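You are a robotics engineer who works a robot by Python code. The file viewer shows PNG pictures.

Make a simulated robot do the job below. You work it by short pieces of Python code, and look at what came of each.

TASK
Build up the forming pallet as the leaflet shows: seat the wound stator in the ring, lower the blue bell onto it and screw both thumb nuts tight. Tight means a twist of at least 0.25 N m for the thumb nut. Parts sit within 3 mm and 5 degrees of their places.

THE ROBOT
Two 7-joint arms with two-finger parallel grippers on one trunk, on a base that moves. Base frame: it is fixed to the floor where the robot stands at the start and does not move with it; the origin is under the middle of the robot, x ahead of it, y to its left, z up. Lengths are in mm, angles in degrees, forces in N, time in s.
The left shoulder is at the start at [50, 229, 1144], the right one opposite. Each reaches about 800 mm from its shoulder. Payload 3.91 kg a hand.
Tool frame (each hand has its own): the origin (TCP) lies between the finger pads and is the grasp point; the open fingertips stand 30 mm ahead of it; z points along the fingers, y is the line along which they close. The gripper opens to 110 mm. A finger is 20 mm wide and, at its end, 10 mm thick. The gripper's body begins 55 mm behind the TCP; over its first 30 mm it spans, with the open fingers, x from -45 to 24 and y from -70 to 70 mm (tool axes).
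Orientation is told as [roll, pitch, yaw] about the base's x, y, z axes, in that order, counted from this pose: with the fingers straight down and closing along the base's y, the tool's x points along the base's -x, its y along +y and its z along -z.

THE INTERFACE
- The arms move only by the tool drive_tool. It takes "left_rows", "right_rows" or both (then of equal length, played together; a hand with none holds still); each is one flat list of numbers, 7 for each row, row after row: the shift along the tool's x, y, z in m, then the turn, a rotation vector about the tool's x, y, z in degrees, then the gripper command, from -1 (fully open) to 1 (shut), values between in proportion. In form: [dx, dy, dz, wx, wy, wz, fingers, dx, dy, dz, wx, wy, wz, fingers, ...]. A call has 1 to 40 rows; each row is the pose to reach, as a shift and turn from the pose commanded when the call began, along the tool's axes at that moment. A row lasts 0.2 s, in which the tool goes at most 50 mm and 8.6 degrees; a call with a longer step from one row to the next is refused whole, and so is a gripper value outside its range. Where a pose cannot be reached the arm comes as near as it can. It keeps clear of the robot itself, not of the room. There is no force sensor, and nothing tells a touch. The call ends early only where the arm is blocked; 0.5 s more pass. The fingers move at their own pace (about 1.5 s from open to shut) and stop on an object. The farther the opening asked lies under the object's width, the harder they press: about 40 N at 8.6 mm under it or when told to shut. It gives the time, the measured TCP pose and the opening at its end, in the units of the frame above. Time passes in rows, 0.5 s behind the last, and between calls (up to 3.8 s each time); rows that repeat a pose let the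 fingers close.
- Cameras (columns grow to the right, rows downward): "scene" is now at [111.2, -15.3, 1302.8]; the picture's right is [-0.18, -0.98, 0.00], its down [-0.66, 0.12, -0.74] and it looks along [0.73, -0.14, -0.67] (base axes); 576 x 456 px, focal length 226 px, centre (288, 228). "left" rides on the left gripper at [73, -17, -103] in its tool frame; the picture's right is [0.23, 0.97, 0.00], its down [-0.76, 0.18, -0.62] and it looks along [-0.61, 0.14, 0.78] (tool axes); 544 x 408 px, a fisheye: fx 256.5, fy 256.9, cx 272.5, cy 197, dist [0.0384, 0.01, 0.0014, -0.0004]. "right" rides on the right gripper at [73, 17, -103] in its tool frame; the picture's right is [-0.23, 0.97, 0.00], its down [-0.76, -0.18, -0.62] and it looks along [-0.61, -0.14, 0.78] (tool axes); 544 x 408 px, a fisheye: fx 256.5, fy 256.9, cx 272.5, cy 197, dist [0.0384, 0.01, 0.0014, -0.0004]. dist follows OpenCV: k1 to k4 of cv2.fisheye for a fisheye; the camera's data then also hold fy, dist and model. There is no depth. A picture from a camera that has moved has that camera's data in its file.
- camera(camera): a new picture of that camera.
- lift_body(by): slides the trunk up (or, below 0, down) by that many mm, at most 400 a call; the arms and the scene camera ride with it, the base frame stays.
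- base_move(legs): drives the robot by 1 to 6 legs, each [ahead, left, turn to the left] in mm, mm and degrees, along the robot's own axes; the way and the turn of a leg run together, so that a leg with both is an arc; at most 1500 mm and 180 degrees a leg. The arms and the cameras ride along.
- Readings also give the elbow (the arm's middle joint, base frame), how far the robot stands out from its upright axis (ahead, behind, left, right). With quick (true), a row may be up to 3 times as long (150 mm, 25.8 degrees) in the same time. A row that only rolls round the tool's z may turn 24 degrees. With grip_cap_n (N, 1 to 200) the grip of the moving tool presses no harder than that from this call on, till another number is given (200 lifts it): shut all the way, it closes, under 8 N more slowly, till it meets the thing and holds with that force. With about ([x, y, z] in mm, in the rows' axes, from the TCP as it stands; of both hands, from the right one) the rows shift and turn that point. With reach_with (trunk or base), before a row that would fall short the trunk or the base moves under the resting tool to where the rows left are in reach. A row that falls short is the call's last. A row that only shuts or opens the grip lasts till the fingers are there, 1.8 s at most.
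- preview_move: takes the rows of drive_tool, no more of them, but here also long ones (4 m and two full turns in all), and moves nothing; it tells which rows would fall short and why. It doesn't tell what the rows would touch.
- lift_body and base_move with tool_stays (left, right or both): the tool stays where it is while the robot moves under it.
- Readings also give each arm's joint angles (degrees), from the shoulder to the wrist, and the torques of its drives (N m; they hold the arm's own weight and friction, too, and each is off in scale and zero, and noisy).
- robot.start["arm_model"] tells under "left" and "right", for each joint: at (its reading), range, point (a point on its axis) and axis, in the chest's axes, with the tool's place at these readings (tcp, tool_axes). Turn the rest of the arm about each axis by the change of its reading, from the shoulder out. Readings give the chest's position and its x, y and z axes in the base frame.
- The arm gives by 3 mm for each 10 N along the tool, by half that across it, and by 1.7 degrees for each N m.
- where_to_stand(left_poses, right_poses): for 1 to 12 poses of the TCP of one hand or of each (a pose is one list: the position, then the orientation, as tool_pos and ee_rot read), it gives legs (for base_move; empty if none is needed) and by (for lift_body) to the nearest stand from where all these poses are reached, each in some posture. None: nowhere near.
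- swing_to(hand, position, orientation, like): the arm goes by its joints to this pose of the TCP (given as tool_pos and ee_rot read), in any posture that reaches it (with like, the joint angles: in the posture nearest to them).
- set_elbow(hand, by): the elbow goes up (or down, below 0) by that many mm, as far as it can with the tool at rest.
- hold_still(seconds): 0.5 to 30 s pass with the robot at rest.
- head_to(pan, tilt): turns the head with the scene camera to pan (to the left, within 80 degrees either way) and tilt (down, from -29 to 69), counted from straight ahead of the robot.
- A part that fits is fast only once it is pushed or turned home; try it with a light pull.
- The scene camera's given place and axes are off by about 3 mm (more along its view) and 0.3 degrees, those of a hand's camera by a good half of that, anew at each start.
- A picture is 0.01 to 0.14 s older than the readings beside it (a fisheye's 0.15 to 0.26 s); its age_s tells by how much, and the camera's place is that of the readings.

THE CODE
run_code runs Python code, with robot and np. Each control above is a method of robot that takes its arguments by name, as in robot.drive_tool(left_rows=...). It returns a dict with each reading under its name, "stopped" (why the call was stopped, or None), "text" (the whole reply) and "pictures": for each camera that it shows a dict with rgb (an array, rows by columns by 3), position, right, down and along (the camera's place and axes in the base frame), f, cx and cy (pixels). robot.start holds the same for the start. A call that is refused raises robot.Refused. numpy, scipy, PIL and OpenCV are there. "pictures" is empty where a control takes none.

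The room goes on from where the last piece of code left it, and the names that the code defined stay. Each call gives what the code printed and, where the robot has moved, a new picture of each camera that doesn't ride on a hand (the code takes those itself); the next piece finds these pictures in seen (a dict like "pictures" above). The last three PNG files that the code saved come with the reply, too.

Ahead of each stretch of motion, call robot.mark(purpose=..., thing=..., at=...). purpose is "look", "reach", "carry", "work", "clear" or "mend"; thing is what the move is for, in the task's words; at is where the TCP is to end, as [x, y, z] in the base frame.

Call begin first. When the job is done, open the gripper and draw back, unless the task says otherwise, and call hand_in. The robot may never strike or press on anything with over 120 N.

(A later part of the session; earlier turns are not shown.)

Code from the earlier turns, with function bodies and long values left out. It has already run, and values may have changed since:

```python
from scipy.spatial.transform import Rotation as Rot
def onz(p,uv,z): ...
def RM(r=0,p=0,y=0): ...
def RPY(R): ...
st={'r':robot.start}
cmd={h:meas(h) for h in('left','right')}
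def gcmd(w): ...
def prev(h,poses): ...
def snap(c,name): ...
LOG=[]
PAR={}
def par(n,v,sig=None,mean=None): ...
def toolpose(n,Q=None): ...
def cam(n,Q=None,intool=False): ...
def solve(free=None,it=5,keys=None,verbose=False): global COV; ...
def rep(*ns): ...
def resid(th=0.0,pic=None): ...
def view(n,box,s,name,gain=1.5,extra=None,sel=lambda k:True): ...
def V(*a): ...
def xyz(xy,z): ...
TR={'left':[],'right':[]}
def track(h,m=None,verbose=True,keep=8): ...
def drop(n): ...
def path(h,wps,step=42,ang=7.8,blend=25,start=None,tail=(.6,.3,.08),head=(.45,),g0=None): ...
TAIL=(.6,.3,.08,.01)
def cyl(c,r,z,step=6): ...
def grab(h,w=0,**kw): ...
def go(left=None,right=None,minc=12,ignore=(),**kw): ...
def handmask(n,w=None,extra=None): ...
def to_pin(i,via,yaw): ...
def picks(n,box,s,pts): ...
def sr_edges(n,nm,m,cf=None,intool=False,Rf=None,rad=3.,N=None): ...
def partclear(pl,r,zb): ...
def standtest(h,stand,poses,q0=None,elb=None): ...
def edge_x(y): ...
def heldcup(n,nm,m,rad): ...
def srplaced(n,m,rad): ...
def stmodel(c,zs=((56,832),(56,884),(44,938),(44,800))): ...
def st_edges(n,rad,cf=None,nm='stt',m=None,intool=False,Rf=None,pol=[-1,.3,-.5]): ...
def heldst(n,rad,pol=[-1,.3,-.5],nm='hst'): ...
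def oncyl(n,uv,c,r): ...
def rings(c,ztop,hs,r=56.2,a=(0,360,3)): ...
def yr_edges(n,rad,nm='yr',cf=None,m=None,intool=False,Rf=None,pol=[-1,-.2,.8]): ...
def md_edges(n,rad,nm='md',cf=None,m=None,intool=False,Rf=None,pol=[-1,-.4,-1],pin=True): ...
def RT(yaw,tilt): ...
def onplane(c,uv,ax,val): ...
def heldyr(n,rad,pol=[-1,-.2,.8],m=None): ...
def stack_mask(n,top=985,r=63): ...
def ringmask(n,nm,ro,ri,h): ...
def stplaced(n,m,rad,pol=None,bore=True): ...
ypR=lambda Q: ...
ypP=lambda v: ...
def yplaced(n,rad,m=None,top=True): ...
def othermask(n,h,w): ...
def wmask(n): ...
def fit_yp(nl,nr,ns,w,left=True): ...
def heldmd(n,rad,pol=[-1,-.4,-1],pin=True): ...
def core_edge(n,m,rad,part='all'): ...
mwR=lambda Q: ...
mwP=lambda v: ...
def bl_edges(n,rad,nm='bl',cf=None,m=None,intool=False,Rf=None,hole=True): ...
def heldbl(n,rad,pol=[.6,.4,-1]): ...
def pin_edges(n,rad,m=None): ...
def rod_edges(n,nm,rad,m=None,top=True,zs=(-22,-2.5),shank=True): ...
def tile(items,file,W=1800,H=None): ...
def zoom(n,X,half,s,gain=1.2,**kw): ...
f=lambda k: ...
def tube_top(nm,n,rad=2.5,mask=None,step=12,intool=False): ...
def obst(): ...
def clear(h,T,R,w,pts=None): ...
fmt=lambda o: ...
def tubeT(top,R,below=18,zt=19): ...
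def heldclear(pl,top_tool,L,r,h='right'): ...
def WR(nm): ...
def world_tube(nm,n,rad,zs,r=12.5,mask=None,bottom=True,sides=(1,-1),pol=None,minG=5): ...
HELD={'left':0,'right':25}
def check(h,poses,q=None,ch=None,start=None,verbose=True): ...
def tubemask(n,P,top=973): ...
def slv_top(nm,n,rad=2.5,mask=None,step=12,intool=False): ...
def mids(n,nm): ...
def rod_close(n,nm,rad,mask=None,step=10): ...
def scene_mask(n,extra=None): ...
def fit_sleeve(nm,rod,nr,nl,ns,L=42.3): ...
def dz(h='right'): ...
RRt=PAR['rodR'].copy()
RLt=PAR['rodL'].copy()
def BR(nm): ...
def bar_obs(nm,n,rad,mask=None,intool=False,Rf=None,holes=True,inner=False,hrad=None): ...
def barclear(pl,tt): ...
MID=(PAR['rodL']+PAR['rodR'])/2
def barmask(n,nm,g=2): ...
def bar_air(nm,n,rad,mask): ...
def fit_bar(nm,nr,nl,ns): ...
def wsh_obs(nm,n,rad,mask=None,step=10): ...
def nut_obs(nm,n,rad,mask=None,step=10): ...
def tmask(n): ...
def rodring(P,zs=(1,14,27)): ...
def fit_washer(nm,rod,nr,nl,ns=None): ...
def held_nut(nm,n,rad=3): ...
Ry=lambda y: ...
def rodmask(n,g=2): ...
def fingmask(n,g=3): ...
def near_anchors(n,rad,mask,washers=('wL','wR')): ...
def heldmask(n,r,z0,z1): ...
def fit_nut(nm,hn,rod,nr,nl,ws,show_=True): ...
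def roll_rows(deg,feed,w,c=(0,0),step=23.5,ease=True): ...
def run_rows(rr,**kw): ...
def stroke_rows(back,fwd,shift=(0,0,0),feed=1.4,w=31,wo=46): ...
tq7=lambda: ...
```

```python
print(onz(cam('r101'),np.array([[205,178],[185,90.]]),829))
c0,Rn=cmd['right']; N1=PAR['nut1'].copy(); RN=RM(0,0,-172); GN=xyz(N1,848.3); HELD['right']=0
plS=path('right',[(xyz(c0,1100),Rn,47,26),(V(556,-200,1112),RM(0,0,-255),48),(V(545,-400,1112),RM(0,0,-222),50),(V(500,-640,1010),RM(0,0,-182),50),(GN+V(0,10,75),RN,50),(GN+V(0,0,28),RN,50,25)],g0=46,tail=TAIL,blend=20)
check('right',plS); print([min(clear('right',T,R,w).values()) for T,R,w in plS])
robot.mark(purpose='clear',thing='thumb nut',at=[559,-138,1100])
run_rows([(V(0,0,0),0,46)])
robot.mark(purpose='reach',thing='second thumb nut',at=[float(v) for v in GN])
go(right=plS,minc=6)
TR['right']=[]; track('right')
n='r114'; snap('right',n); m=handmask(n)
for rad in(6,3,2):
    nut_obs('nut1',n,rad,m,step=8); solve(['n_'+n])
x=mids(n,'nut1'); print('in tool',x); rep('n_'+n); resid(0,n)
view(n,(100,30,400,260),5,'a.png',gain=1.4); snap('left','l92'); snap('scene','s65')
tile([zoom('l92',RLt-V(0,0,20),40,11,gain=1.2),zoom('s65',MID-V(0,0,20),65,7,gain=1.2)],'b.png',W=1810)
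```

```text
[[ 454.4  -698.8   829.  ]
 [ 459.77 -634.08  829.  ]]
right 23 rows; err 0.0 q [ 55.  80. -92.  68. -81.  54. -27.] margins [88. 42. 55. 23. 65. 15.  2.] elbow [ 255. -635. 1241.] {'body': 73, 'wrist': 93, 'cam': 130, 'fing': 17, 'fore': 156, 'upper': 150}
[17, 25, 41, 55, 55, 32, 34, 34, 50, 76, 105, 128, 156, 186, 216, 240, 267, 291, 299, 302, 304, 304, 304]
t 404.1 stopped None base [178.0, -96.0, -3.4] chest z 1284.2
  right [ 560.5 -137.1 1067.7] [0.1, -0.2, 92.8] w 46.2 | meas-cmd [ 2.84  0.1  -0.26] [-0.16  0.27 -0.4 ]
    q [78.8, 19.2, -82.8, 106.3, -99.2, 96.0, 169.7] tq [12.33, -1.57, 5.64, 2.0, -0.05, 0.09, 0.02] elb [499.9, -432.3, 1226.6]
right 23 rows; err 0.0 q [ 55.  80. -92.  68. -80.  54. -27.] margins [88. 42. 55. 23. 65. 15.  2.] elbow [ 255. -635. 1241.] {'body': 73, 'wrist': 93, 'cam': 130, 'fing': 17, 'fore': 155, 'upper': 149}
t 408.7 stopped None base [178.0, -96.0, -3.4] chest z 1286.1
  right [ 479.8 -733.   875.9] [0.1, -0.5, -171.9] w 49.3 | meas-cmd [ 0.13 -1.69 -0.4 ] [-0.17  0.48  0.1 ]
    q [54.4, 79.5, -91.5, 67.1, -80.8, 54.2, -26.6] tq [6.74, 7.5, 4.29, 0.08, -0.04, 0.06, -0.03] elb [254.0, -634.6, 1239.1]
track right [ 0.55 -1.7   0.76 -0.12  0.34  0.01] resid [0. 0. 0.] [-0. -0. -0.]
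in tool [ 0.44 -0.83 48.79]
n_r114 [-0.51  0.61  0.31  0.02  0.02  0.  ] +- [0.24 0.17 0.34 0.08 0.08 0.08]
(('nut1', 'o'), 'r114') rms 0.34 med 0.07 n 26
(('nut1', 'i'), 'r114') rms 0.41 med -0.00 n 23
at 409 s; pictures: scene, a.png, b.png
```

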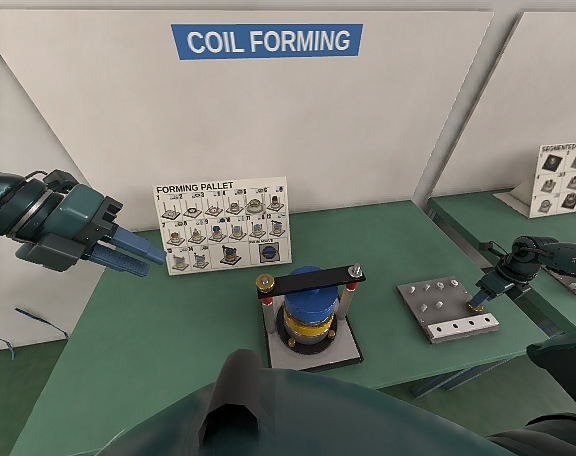

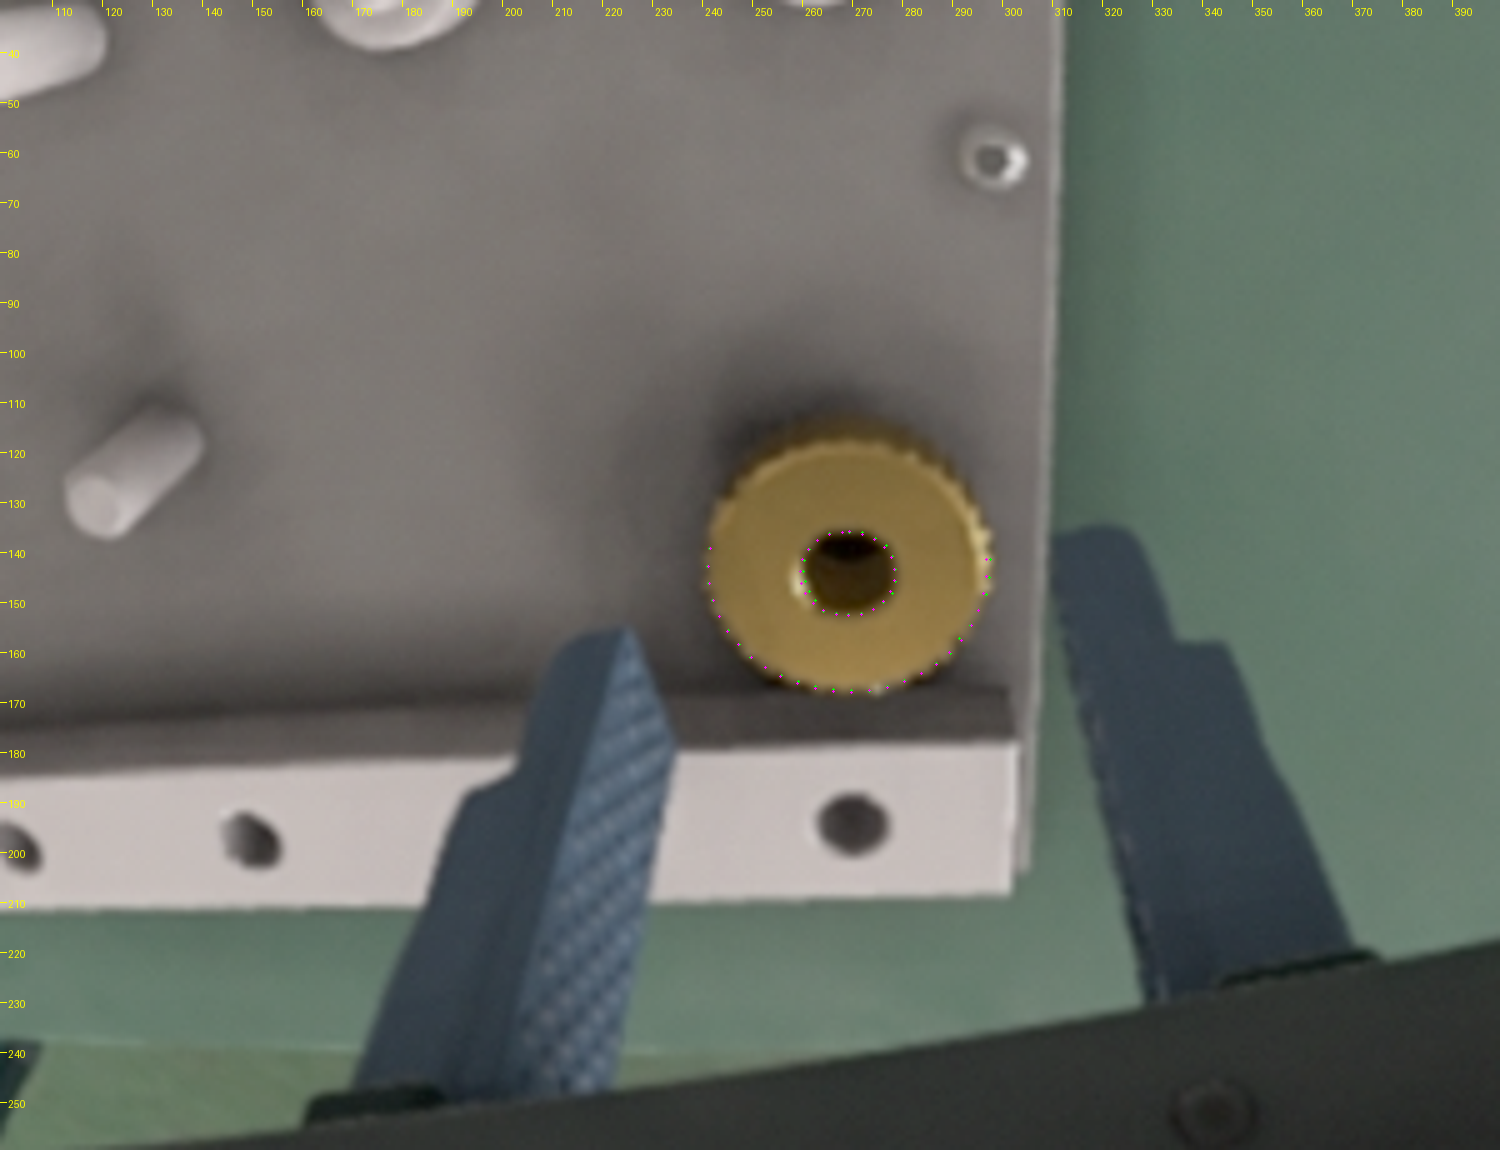

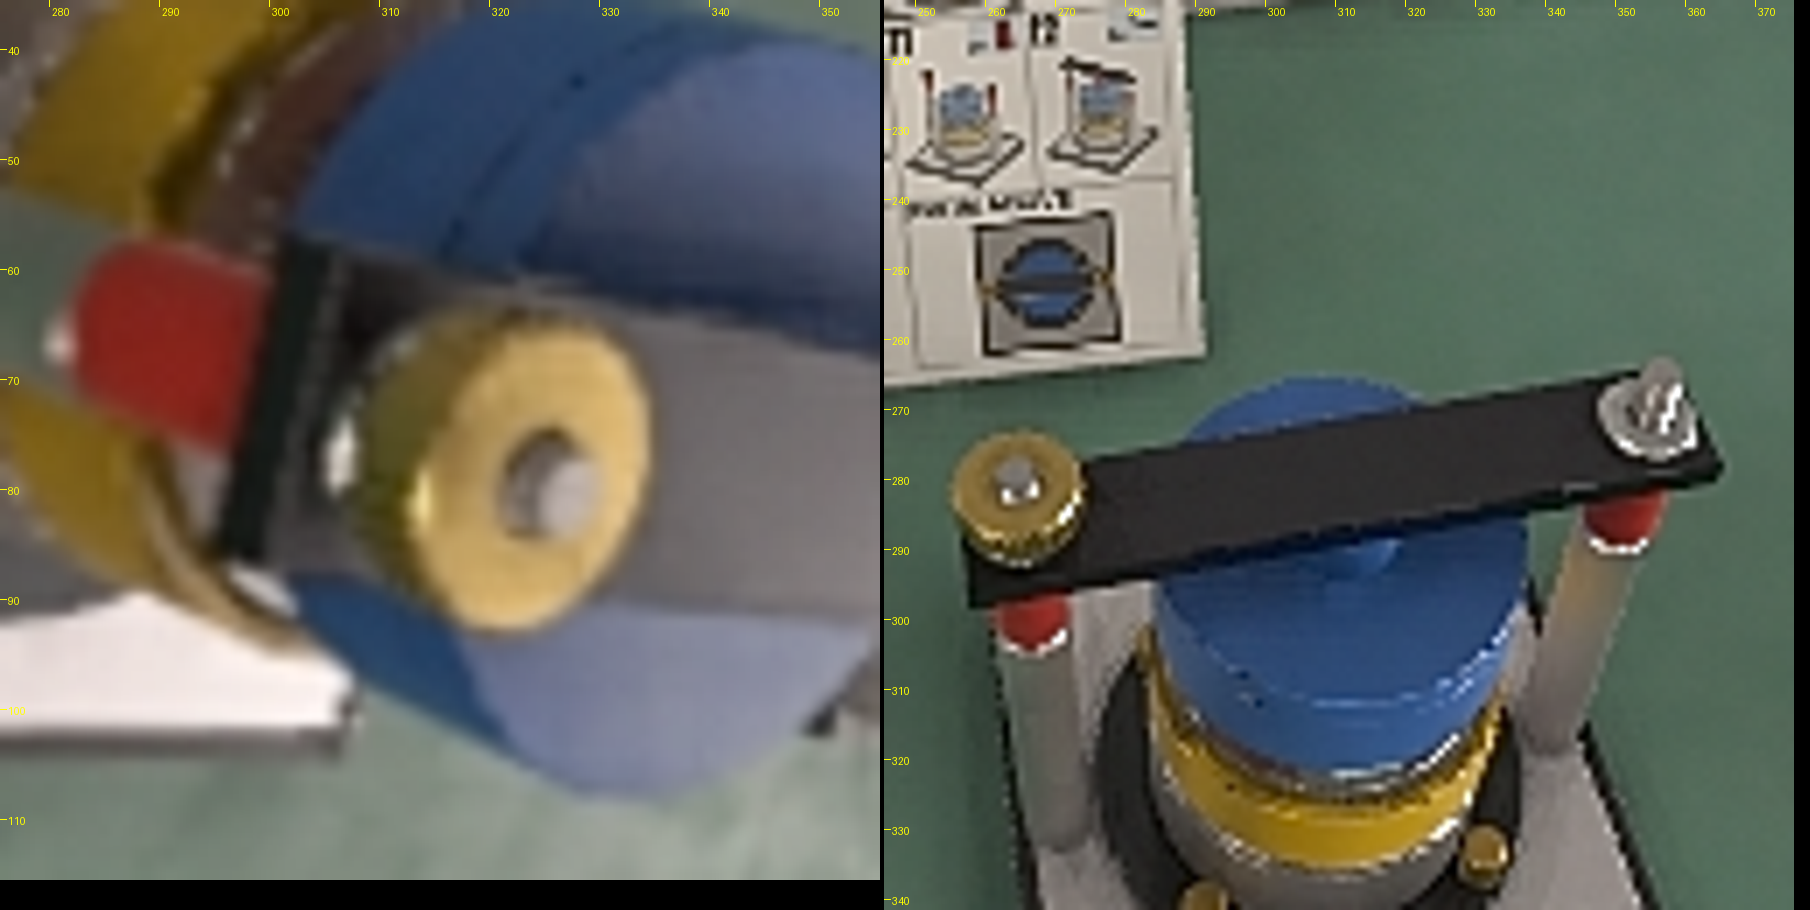

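```python
T,R=toolpose('r114'); off=cmd['right'][0]-T; Rc=RN@R.T@cmd['right'][1]
GN=xyz(N1,847.5)+off
go(right=path('right',[(GN,Rc,46,13)],tail=TAIL))
n='r115'; snap('right',n); m=handmask(n)
for rad in(4,2): nut_obs('nut1',n,rad,m,step=8); solve(['n_'+n])
x=mids(n,'nut1'); print('in tool',x,RPY(toolpose(n)[1])); resid(0,n)
assert abs(x[1])<2 and abs(x[0])<2 and 17<x[2]<21
w=grab('right',27); HELD['right']=36; assert 34<w<38; snap('right','r116')
par('hm2',[x[0],0,x[2],0,0,0],[3,3,.7,1.5,1.5,1e-6]); held_nut('hm2','r116'); view('r116',(200,100,340,240),6,'b.png',gain=1.2)
tt=PAR['hm2'][:3].copy(); c1,Rc=cmd['right']; off=c1-toolpose('r115')[0]; Dr=Rc@toolpose('r115')[1].T; Y0=40
HN=xyz(RRt,1054+5+17.7)-RM(0,0,Y0)@tt+off+V(-.5,0,0)
pl=path('right',[(c1+V(0,0,8),Rc,27,10),(c1+V(0,0,42),Rc,27,30),(V(500,-620,1000),Ry(-100),27),(V(530,-480,1100),Ry(-20),27),(V(545,-385,1118),Ry(28),27),(HN+V(0,-8,10),Ry(Y0),27),(HN,Ry(Y0),27,14)],tail=TAIL,blend=40,ang=8.3)
q,w_,e=check('right',pl); hc=heldclear(pl,tt,18,19); print(hc); r_=prev('right',pl)
if hc.min()>=3 and 'every row' in r_['text'] and abs(q[6])<166:
    robot.mark(purpose='carry',thing='second thumb nut',at=[547,-338,1090])
    go(right=pl,minc=6)
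    snap('right','r117'); snap('left','l93'); snap('scene','s66')
    fit_nut('mA','hm2','rodR','r117','l93','wR')
    T,R=toolpose('r117'); zoom('s66',RRt,22,30,gain=1.3,extra=np.vstack([cyl(PAR['mA'],18.6,PAR['mA'][2]-z,15) for z in(0,11.5)])).save('c.png')
```

```text
right 6 rows; err 0.0 q [ 51.  76. -92.  63. -78.  50. -29.] margins [116.  68.  55.  61.  84.  62. 143.] elbow [ 269. -632. 1226.] {'body': 306, 'wrist': 334, 'cam': 358, 'fing': 345, 'fore': 339, 'upper': 333}
t 410.3 stopped None base [178.0, -96.0, -3.4] chest z 1286.1
  right [ 480.5 -732.   846.4] [0.3, 0.2, -172.0] w 46.9 | meas-cmd [ 0.29  0.2  -0.9 ] [-0.24 -0.2   0.01]
    q [51.1, 76.2, -92.1, 63.3, -78.8, 50.1, -28.1] tq [7.02, 8.1, 3.9, 0.02, -0.07, 0.09, 0.01] elb [269.6, -630.9, 1227.0]
in tool [-0.29  0.05 19.05] [   0.28    0.16 -172.01]
(('nut1', 'o'), 'r115') rms 0.59 med 0.48 n 21
(('nut1', 'i'), 'r115') rms 0.53 med -0.39 n 23
t 411.1 stopped None base [178.0, -96.0, -3.4] chest z 1286.0
  right [ 479.2 -732.2  846.8] [0.0, 0.3, -172.2] w 36.2 | meas-cmd [-1.01  0.   -0.5 ] [ 0.07 -0.26 -0.19]
    q [50.8, 76.1, -92.0, 62.9, -78.1, 50.1, -28.7] tq [7.66, 8.62, 4.03, -0.59, -0.07, 0.0, -0.06] elb [270.4, -631.2, 1223.9]
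hm2 [-0.8   0.19 18.92  0.56 -0.63  0.  ] +- [0.45 0.19 0.65 1.17 1.   0.  ]
right 33 rows; err 0.0 q [  78.   56.  -76.  121.  -93.   97. -160.] margins [91. 57. 55. 23. 70. 17. 11.] elbow [ 382. -590. 1252.] {'body': 95, 'wrist': 115, 'cam': 150, 'fing': 18, 'fore': 197, 'upper': 289}
[369 369 369 366 364 361 358 355 353 349 345 342 337 333 329 325 320 316 312 307 303 299 294 290 286 282 277 272 267 262 257 251 246 241 236 231 226 221 216
 211 206 201 196 191 186 181 176 171 166 162 157 152 148 143 139 134 130 125 121 117 113 108 104 100  96  92  88  84  80  75  70  65  61  56  52  48  45  41
  35  29  24  19  16  14   8   5   4   4]
right hand would fall short: row 25, 26, 27, 28, 29, 30, 31, 32, 33 (row 25: joint 3, 7 at its end (1 is at the shoulder); short by 4.0 mm and 40.0 degrees; another posture of the arm reaches the last pose; with reach_with the robot looks for a place from which the rows are in reach)
at 411 s; pictures: scene, b.png
```

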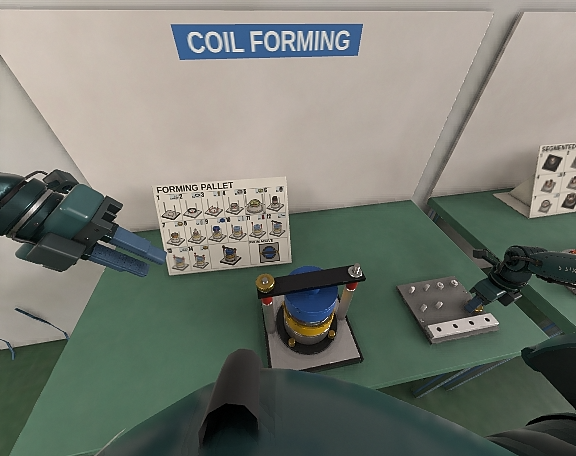

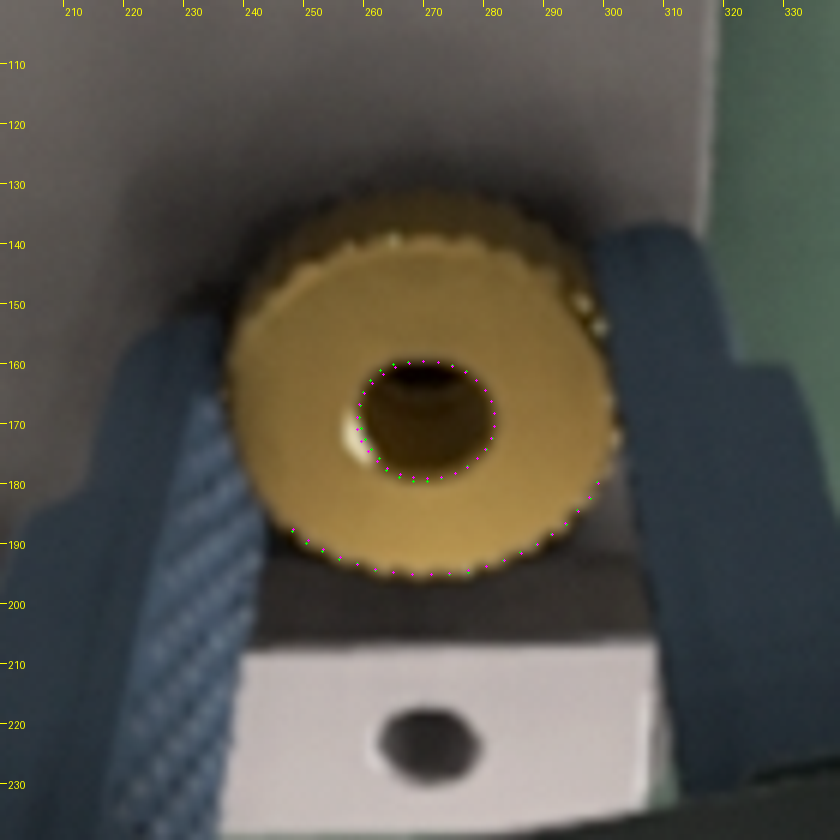

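```python
def rows_of(h,poses,ref=None):
    p0,Rc=ref if ref else cmd[h]; out=[]; last=np.zeros(3)
    for p,R,g in poses:
        v=Rot.from_matrix(Rc.T@R).as_rotvec(degrees=True); a_=np.linalg.norm(v)
        if a_>1e-6:
            alt=v/a_*(a_-360)
            if np.linalg.norm(alt-last)<np.linalg.norm(v-last): v=alt
        last=v; out+=list(Rc.T@(p-p0)/1000)+list(v)+[gcmd(g)]
    return [float(x) for x in out]
print(np.array(rows_of('right',pl)).reshape(-1,7)[20:28,3:6]); r_=prev('right',pl)
if 'every row' in r_['text']:
    robot.mark(purpose='carry',thing='second thumb nut',at=[547,-338,1090])
    go(right=pl,minc=6)
    snap('right','r117'); snap('left','l93'); snap('scene','s66')
    fit_nut('mA','hm2','rodR','r117','l93','wR')
    zoom('s66',RRt,22,30,gain=1.3,extra=np.vstack([cyl(PAR['mA'],18.6,PAR['mA'][2]-z,15) for z in(0,11.5)])).save('c.png')
```

```text
[[   0.31    0.3  -147.86]
 [   0.3     0.33 -156.01]
 [   0.28    0.37 -164.17]
 [   0.27    0.4  -172.33]
 [   0.25    0.44 -180.49]
 [   0.23    0.48 -188.65]
 [   0.2     0.52 -196.81]
 [   0.17    0.56 -204.96]]
every row is in reach
right 33 rows; err 0.0 q [  78.   56.  -76.  121.  -93.   97. -160.] margins [91. 57. 55. 23. 70. 17. 11.] elbow [ 382. -590. 1252.] {'body': 95, 'wrist': 115, 'cam': 150, 'fing': 18, 'fore': 197, 'upper': 289}
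t 417.8 stopped None base [178.0, -96.0, -3.4] chest z 1285.1
  right [ 547.8 -339.1 1095.8] [0.2, -0.1, 39.9] w 36.2 | meas-cmd [1.34 0.69 0.38] [-0.01 -0.11 -0.1 ]
    q [78.3, 56.4, -76.1, 121.1, -93.2, 96.6, -159.4] tq [10.5, 0.79, 5.5, 1.64, -0.12, 0.02, 0.04] elb [380.4, -588.1, 1252.0]
hm2 [-0.67  0.16 18.84  0.53 -0.7   0.  ] +- [0.42 0.15 0.63 1.01 0.87 0.  ]
mA [ 546.36 -338.96 1078.73   -0.01    0.01] +- [0.29 0.28 0.36 0.62 0.61]
mAl [18.37  6.21] +- [0.42 0.4 ]
n_r117 [-1.07 -0.64 -0.23 -0.05  0.09  0.02] +- [0.19 0.23 0.34 0.06 0.06 0.06]
n_l93 [-0.28 -0.05 -0.09  0.01  0.09 -0.1 ] +- [0.31 0.32 0.33 0.05 0.05 0.06]
top - rod [-0.75 -0.91 24.71]
kin [ 0.14 -0.29 23.32] [ 0.2   0.02 39.9 ] in tool [ 0.41  0.26 17.45]
r117 [("('bfin', 'L', 1, 1)", 0.72, 4), ("('bfin', 'L', -1, 0)", 0.33, 39), ("('wR', 'o')", 0.15, 20), ("('mA', 'o')", 0.04, 20), ("('mA', 'i')", 0.09, 29)]
l93 [("('bfin', 'L', 1, 0)", 0.39, 53), ("('bfin', 'E', 1, 0)", 0.13, 18), ("('bfin', 'E', 1, 1)", -0.48, 13), ("('bfin', 'L', -1, 1)", 0.04, 43), ("('wR', 'o')", 0.64, 19), ("('mA', 'o')", 0.07, 19), ("('mA', 'i')", 0.06, 24)]
at 418 s; pictures: scene, a.png, c.png
```

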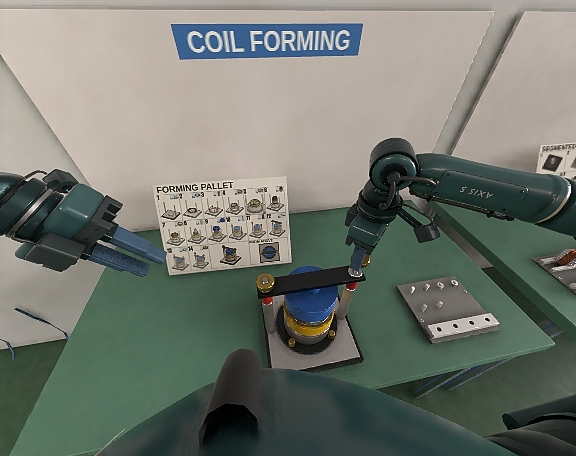

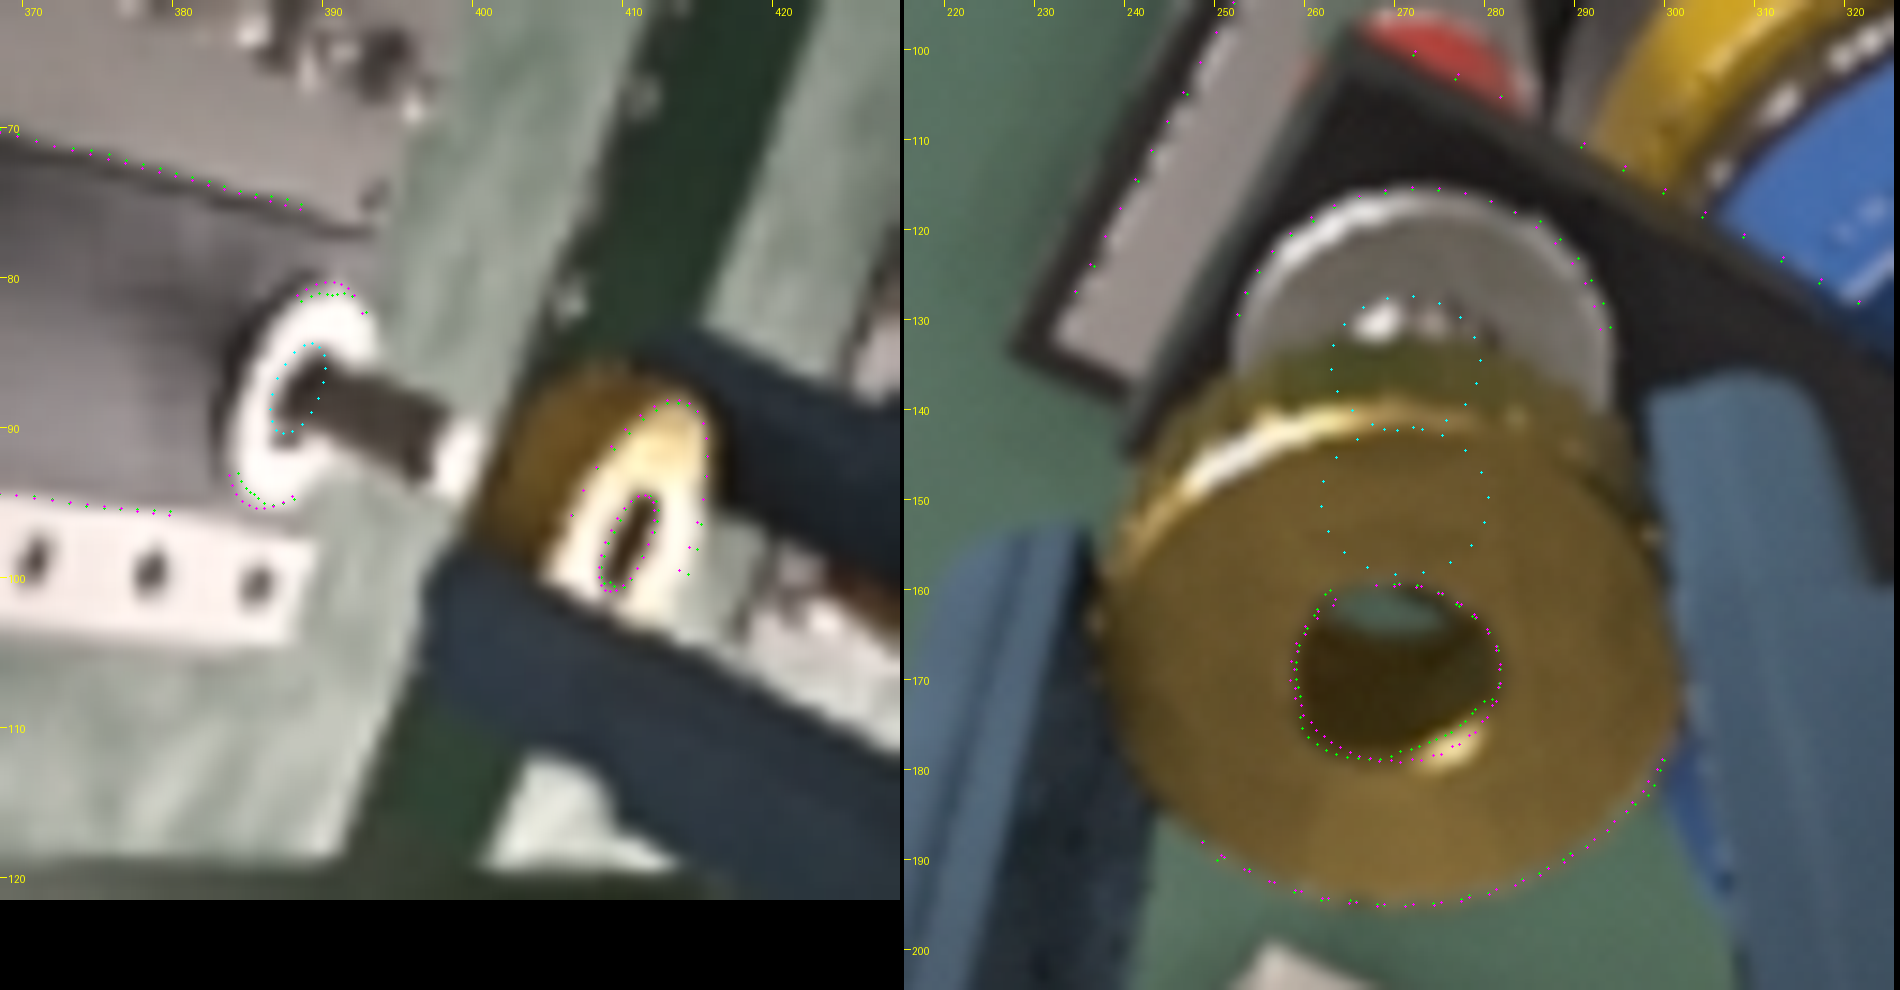

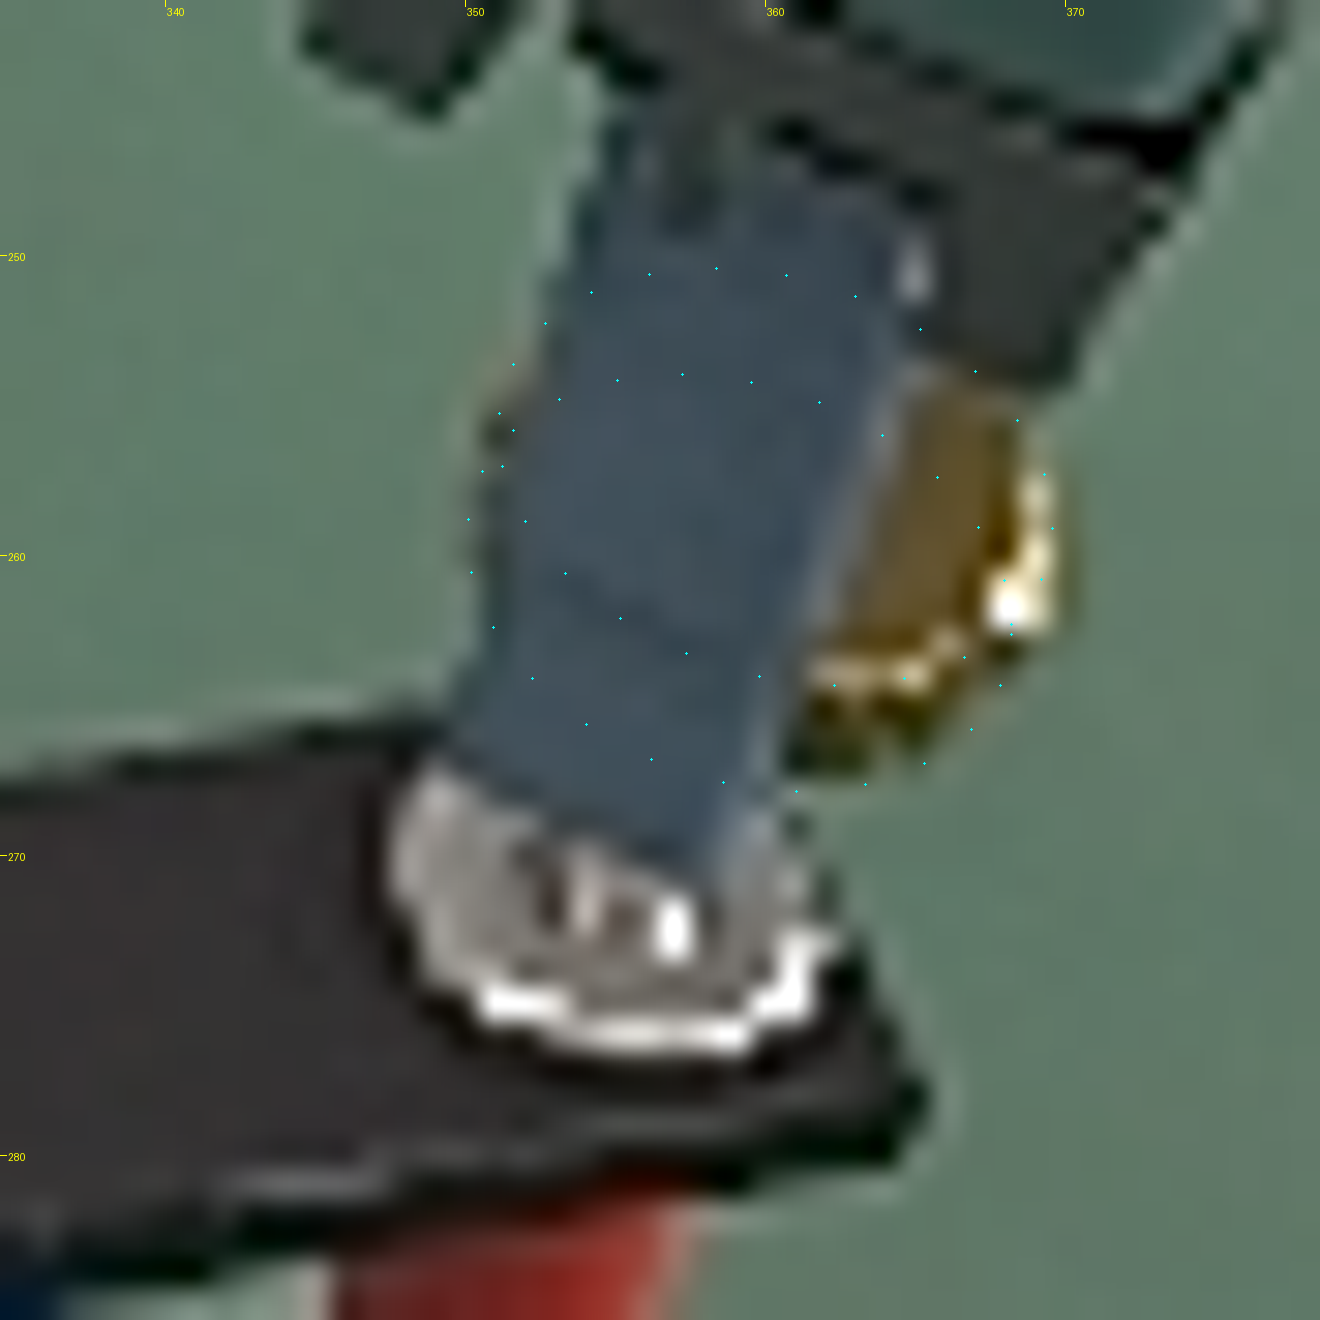

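```python
d0=dz(); c0,Rn=cmd['right']; Tn=c0+V(.35,.9,0)
go(right=[(Tn-V(0,0,z),Rn,27) for z in(2,4.5,7,9.5,12)],minc=4)
d1=dz(); print(d0,d1-d0); snap('right','r118'); snap('left','l94'); fit_nut('mB','hm2','rodR','r118','l94','wR',show_=False)
if d1[2]-d0[2]<2.3 and PAR['mB'][2]<1068.3:
    go(right=[(Tn-V(0,0,z),Rn,27) for z in(16,20,22.5,24.3)],minc=0)
    print(dz()-d0); snap('right','r119'); snap('left','l95'); fit_nut('mC','hm2','rodR','r119','l95','wR')
print([l for l in st['r']['text'].split('\n') if 'allow' in l])
```

```text
right 5 rows; err 0.0 q [  77.   56.  -77.  121.  -95.   95. -160.] margins [92. 79. 70. 23. 69. 19. 12.] elbow [ 381. -589. 1247.] {'body': 83, 'wrist': 103, 'cam': 139, 'fing': 13, 'fore': 185, 'upper': 287}
t 419.1 stopped None base [178.0, -96.0, -3.4] chest z 1285.1
  right [ 548.2 -337.  1083.6] [0.2, -0.1, 39.8] w 36.2 | meas-cmd [1.39 1.89 0.18] [-0.01 -0.11 -0.2 ]
    q [77.0, 56.3, -77.0, 121.1, -94.9, 95.3, -159.3] tq [10.37, 0.27, 5.8, 1.57, -0.07, 0.02, -0.02] elb [382.8, -589.2, 1245.7]
[1.2  1.43 0.94] [-0.19  0.72 -0.63]
hm2 [-0.58  0.16 18.76  0.44 -0.81  0.  ] +- [0.39 0.14 0.61 0.9  0.77 0.  ]
mB [ 545.85 -337.29 1066.97   -0.05    0.15] +- [0.3  0.29 0.38 0.62 0.61]
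mBl [18.36  6.14] +- [0.43 0.42]
n_r118 [-1.17 -0.46 -0.19 -0.03  0.09  0.01] +- [0.18 0.24 0.33 0.06 0.06 0.07]
n_l94 [-0.36 -0.05 -0.18  0.03  0.1  -0.11] +- [0.31 0.32 0.33 0.05 0.05 0.06]
top - rod [-1.26  0.77 12.95]
kin [ 0.16  1.63 10.67] [ 0.26  0.02 39.82] in tool [ 1.06  0.42 16.48]
r118 [("('bfin', 'L', -1, 0)", 0.32, 31), ("('wR', 'o')", 0.13, 13), ("('mB', 'o')", 0.07, 20), ("('mB', 'i')", 0.28, 30)]
l94 [("('bfin', 'L', 1, 0)", 0.07, 54), ("('bfin', 'E', 1, 0)", 0.09, 18), ("('bfin', 'E', 1, 1)", -0.5, 13), ("('bfin', 'L', -1, 1)", 0.08, 43), ("('wR', 'o')", 0.45, 19), ("('mB', 'o')", 0.08, 19), ("('mB', 'i')", 0.26, 24)]
right 4 rows; err 0.0 q [  76.   56.  -78.  121.  -97.   94. -160.] margins [93. 79. 69. 23. 67. 20. 12.] elbow [ 380. -589. 1243.] {'body': 71, 'wrist': 91, 'cam': 129, 'fing': 12, 'fore': 173, 'upper': 285}
t 420.1 stopped None base [177.9, -96.0, -3.4] chest z 1284.5
  right [ 546.9 -338.2 1074.3] [0.1, -0.1, 39.8] w 36.2 | meas-cmd [0.09 0.69 3.18] [-0.09 -0.17 -0.2 ]
    q [75.8, 56.2, -77.7, 120.8, -96.3, 94.3, -159.6] tq [8.48, 0.9, 4.18, 1.64, -0.21, -0.12, 0.02] elb [381.7, -586.6, 1243.3]
[-0.96 -0.25  1.85]
hm2 [-0.43  0.16 18.67  0.39 -0.92  0.  ] +- [0.38 0.13 0.6  0.82 0.72 0.  ]
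mC [ 546.26 -337.7  1056.19   -0.04   -0.05] +- [0.32 0.32 0.41 0.62 0.61]
mCl [18.52  6.36] +- [0.44 0.44]
n_r119 [-0.4   0.13 -0.25  0.01  0.02 -0.01] +- [0.19 0.28 0.34 0.06 0.06 0.07]
n_l95 [-0.16  0.03 -0.13  0.    0.09 -0.06] +- [0.31 0.33 0.33 0.05 0.05 0.06]
top - rod [-0.84  0.36  2.17]
kin [-0.11  0.85  1.17] [ 0.15 -0.03 39.81] in tool [ 0.44  0.26 17.67]
r119 [("('bfin', 'L', -1, 0)", 0.16, 31), ("('mC', 'o')", -0.08, 20), ("('mC', 'i')", 0.02, 30)]
l95 [("('bfin', 'L', 1, 0)", 0.25, 55), ("('bfin', 'E', 1, 0)", 0.19, 18), ("('bfin', 'E', 1, 1)", -0.39, 11), ("('bfin', 'L', -1, 1)", 0.07, 44), ("('wR', 'o')", 0.53, 6), ("('mC', 'o')", -0.14, 20), ("('mC', 'i')", -0.18, 23)]
["right joints allow a turn about the tool's z of: [330.0, -10.0]"]
at 420 s; pictures: scene, a.png
```

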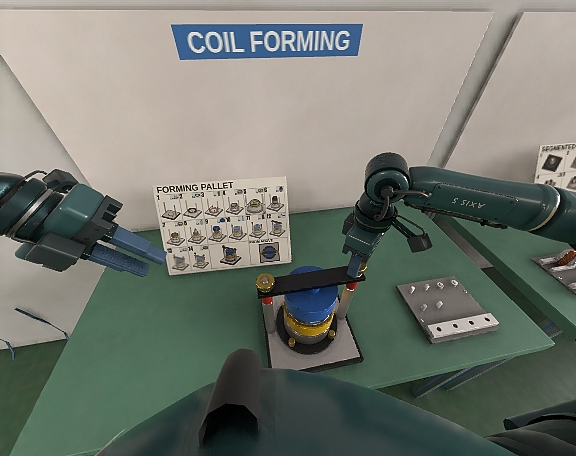

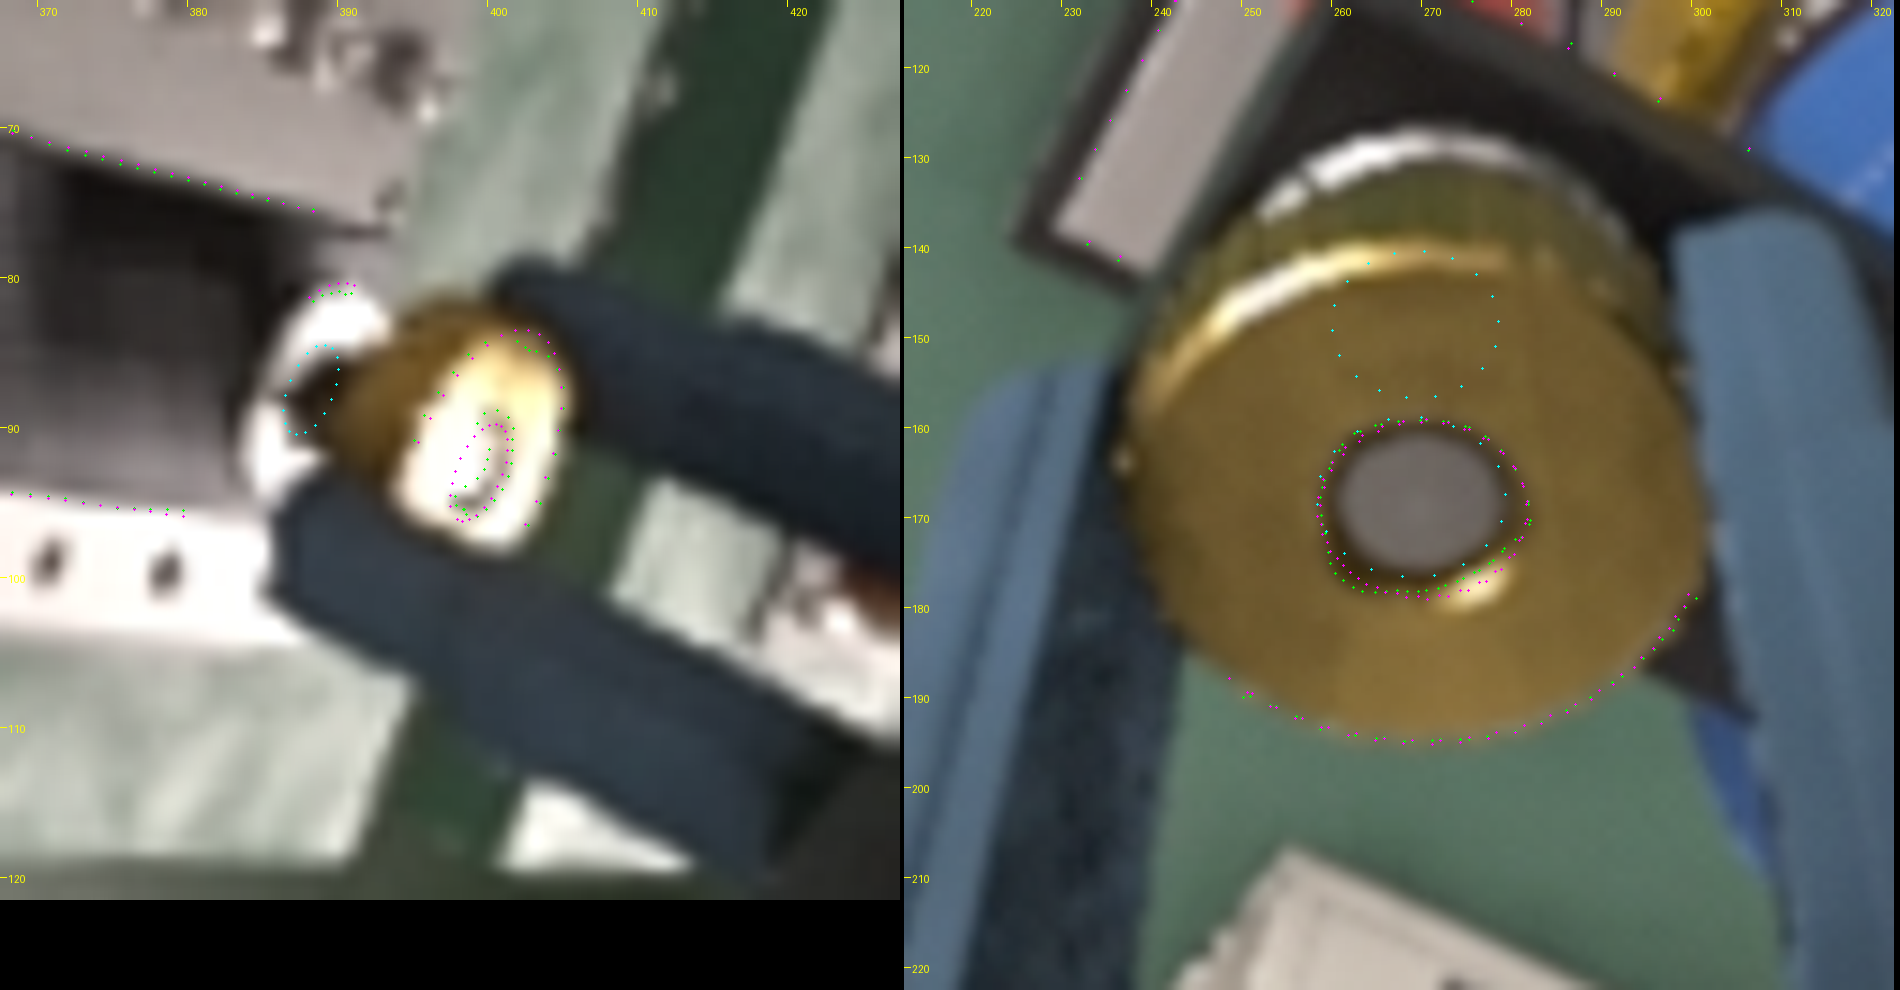

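```python
print(cmd['right']); print(tq7())
```

```text
(array([ 546.81, -338.89, 1071.12]), array([[-0.77, -0.64, -0.  ],
       [-0.64,  0.77,  0.  ],
       [-0.  ,  0.  , -1.  ]]))
0.02
at 420 s; pictures: none, as the robot has not moved
```

```python
robot.mark(purpose='work',thing='second thumb nut',at=[547,-338,1067])
r=run_rows(roll_rows(320,1.2,27,(-0.5,0.15))); print(tq7())
snap('right','r120'); snap('left','l96')
fit_nut('mD','hm2','rodR','r120','l96','wR')
```

```text
t 423.6 stopped None base [178.0, -96.0, -3.4] chest z 1285.1
  right [ 546.9 -337.7 1071.3] [0.0, 0.0, 79.9] w 36.2 | meas-cmd [-0.25  1.27  1.38] [-0.23 -0.16 -0.1 ]
    q [67.2, 54.7, -68.0, 120.9, -99.6, 99.2, 159.6] tq [9.14, 1.3, 4.28, 1.84, -0.1, -0.01, 0.06] elb [380.1, -582.7, 1213.8]
0.06
hm2 [-0.38  0.16 18.6   0.48 -0.97  0.  ] +- [0.37 0.12 0.58 0.75 0.68 0.  ]
mD [ 546.23 -337.38 1054.22    0.03   -0.09] +- [0.25 0.36 0.36 0.59 0.62]
mDl [18.5   6.43] +- [0.37 0.42]
n_r120 [-0.38 -0.12  0.02 -0.01  0.13  0.1 ] +- [0.21 0.3  0.34 0.07 0.06 0.07]
n_l96 [-0.3  -0.   -0.04 -0.01  0.09 -0.1 ] +- [0.31 0.33 0.33 0.05 0.05 0.06]
top - rod [-0.87  0.68  0.2 ]
kin [-0.78  1.21 -0.6 ] [ 0.06  0.04 80.06] in tool [ 0.15  0.16 17.8 ]
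r120 [("('bfin', 'L', 1, 1)", 0.0, 8), ("('bfin', 'L', -1, 0)", -0.21, 3), ("('mD', 'o')", -0.08, 20), ("('mD', 'i')", -0.09, 30)]
l96 [("('bfin', 'L', 1, 0)", 0.31, 55), ("('bfin', 'E', 1, 0)", 0.19, 18), ("('bfin', 'E', 1, 1)", -0.41, 11), ("('bfin', 'L', -1, 1)", 0.06, 41), ("('wR', 'o')", 0.65, 7), ("('mD', 'o')", -0.06, 36), ("('mD', 'i')", -0.14, 19)]
at 424 s; pictures: scene, a.png
```

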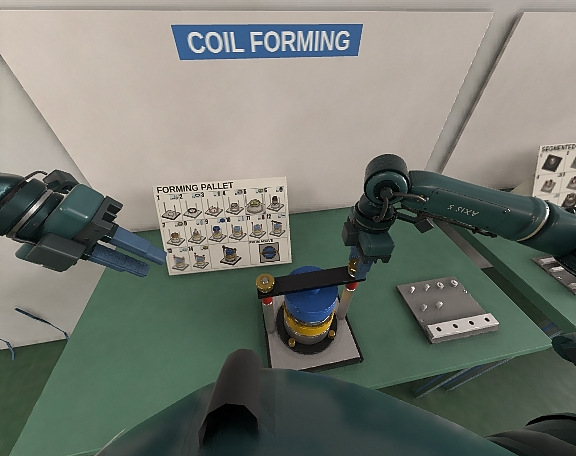

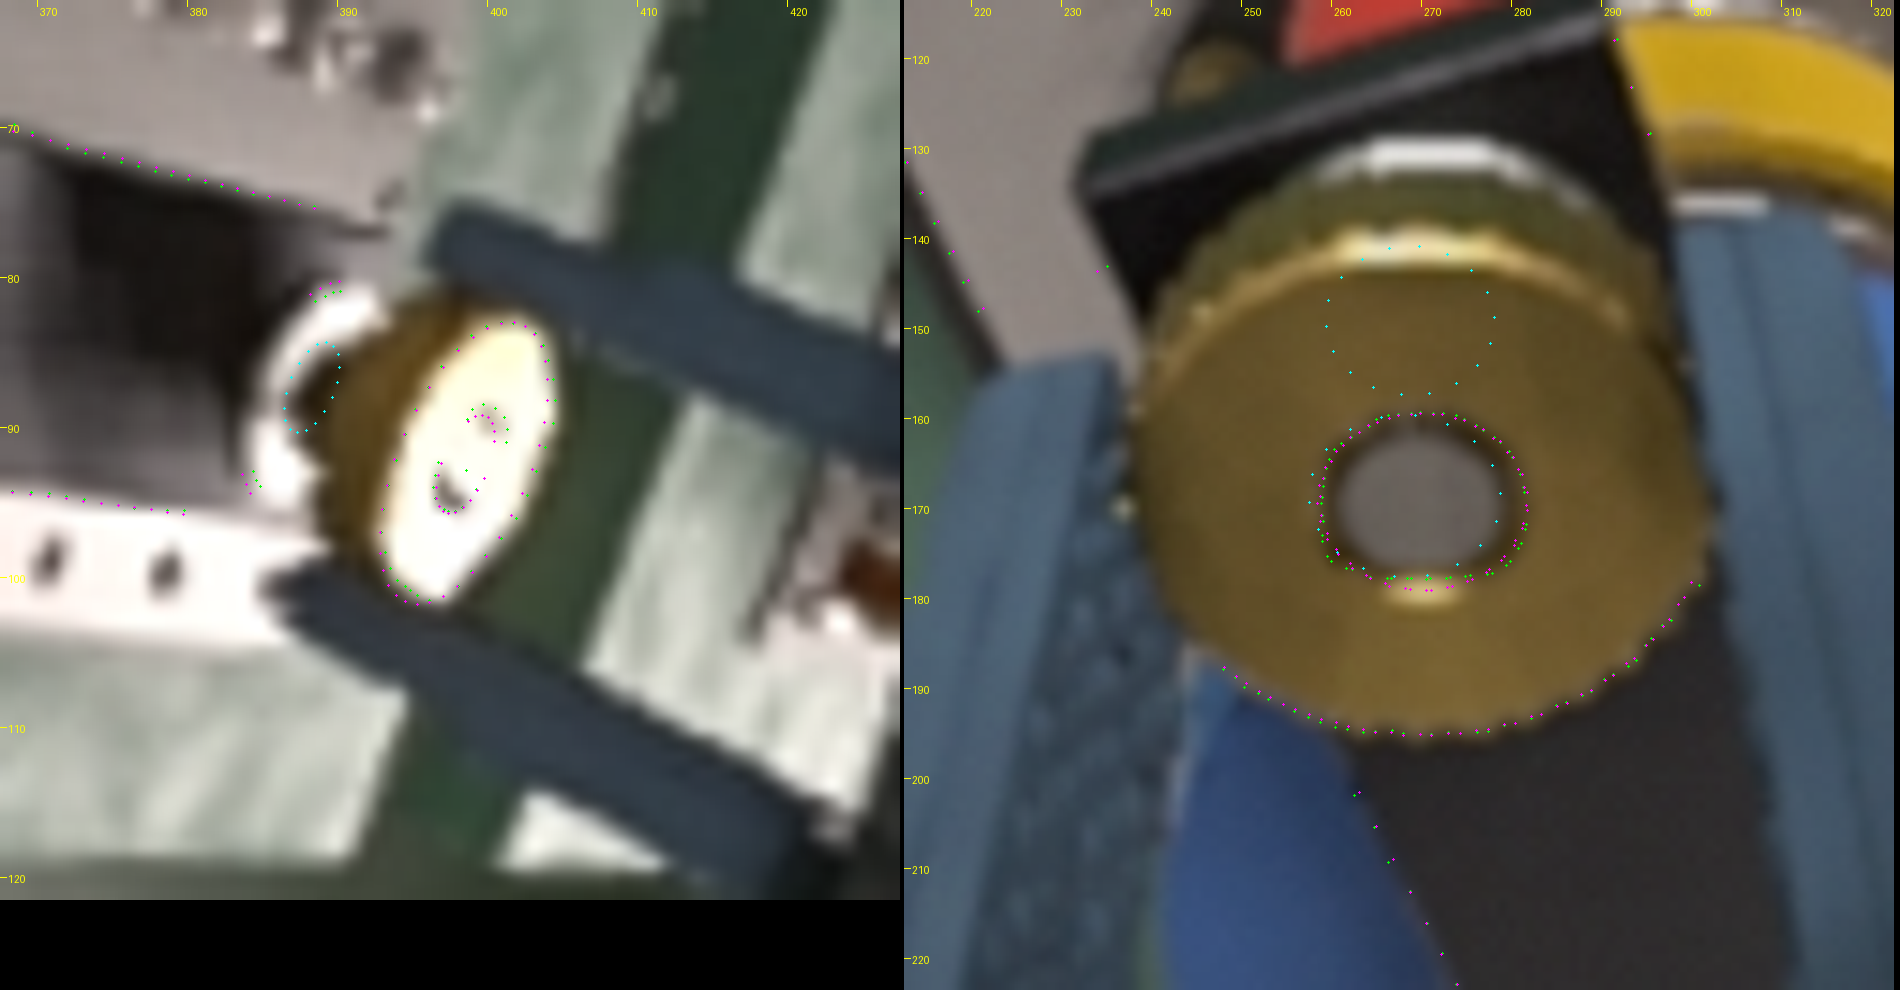

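```python
for d,c in LOG[-16:]:
    k=[x for x in d if x.startswith('right') and 'pos' in x][0]
    print(round(d.get('time',0),1), np.round(c['right'][0],2), np.round(np.array(d[k])-c['right'][0],2), d['right_width'], d['right_joint torques'][6])
print(cmd['right'])
```

```text
367.3 [ 558.36 -136.42 1080.77] [ 2.04 -0.28 -1.37] 35.6 -0.05
368.1 [ 558.36 -136.42 1073.77] [ 0.84 -0.98 -0.47] 35.6 -0.08
371.5 [ 557.63 -136.21 1072.57] [ 1.67 -0.79  0.23] 35.5 0.01
379.1 [ 557.65 -137.22 1072.36] [-0.05 -0.78 -0.36] 36.2 0.01
386.7 [ 557.65 -137.21 1070.86] [ 0.25 -1.39 -2.46] 36.4 0.05
394.5 [ 557.65 -137.21 1069.36] [ 0.25  0.61 -0.46] 36.5 0.05
402.4 [ 557.66 -137.2  1067.96] [ 1.54 -0.5  -1.36] 36.4 0.33
403.3 [ 557.66 -137.2  1067.96] [ 1.54 -0.2  -1.26] 36.5 0.48
404.1 [ 557.66 -137.2  1067.96] [ 2.84  0.1  -0.26] 46.2 0.02
408.7 [ 479.67 -731.31  876.3 ] [ 0.13 -1.69 -0.4 ] 49.3 -0.03
410.3 [ 480.21 -732.2   847.3 ] [ 0.29  0.2  -0.9 ] 46.9 0.01
411.1 [ 480.21 -732.2   847.3 ] [-1.01  0.   -0.5 ] 36.2 -0.06
417.8 [ 546.46 -339.79 1095.42] [1.34 0.69 0.38] 36.2 0.04
419.1 [ 546.81 -338.89 1083.42] [1.39 1.89 0.18] 36.2 -0.02
420.1 [ 546.81 -338.89 1071.12] [0.09 0.69 3.18] 36.2 0.02
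423.6 [ 547.15 -338.97 1069.92] [-0.25  1.27  1.38] 36.2 0.06
(array([ 547.15, -338.97, 1069.92]), array([[-0.17, -0.98, -0.  ],
       [-0.98,  0.17,  0.  ],
       [-0.  ,  0.  , -1.  ]]))
at 424 s; pictures: none, as the robot has not moved
```

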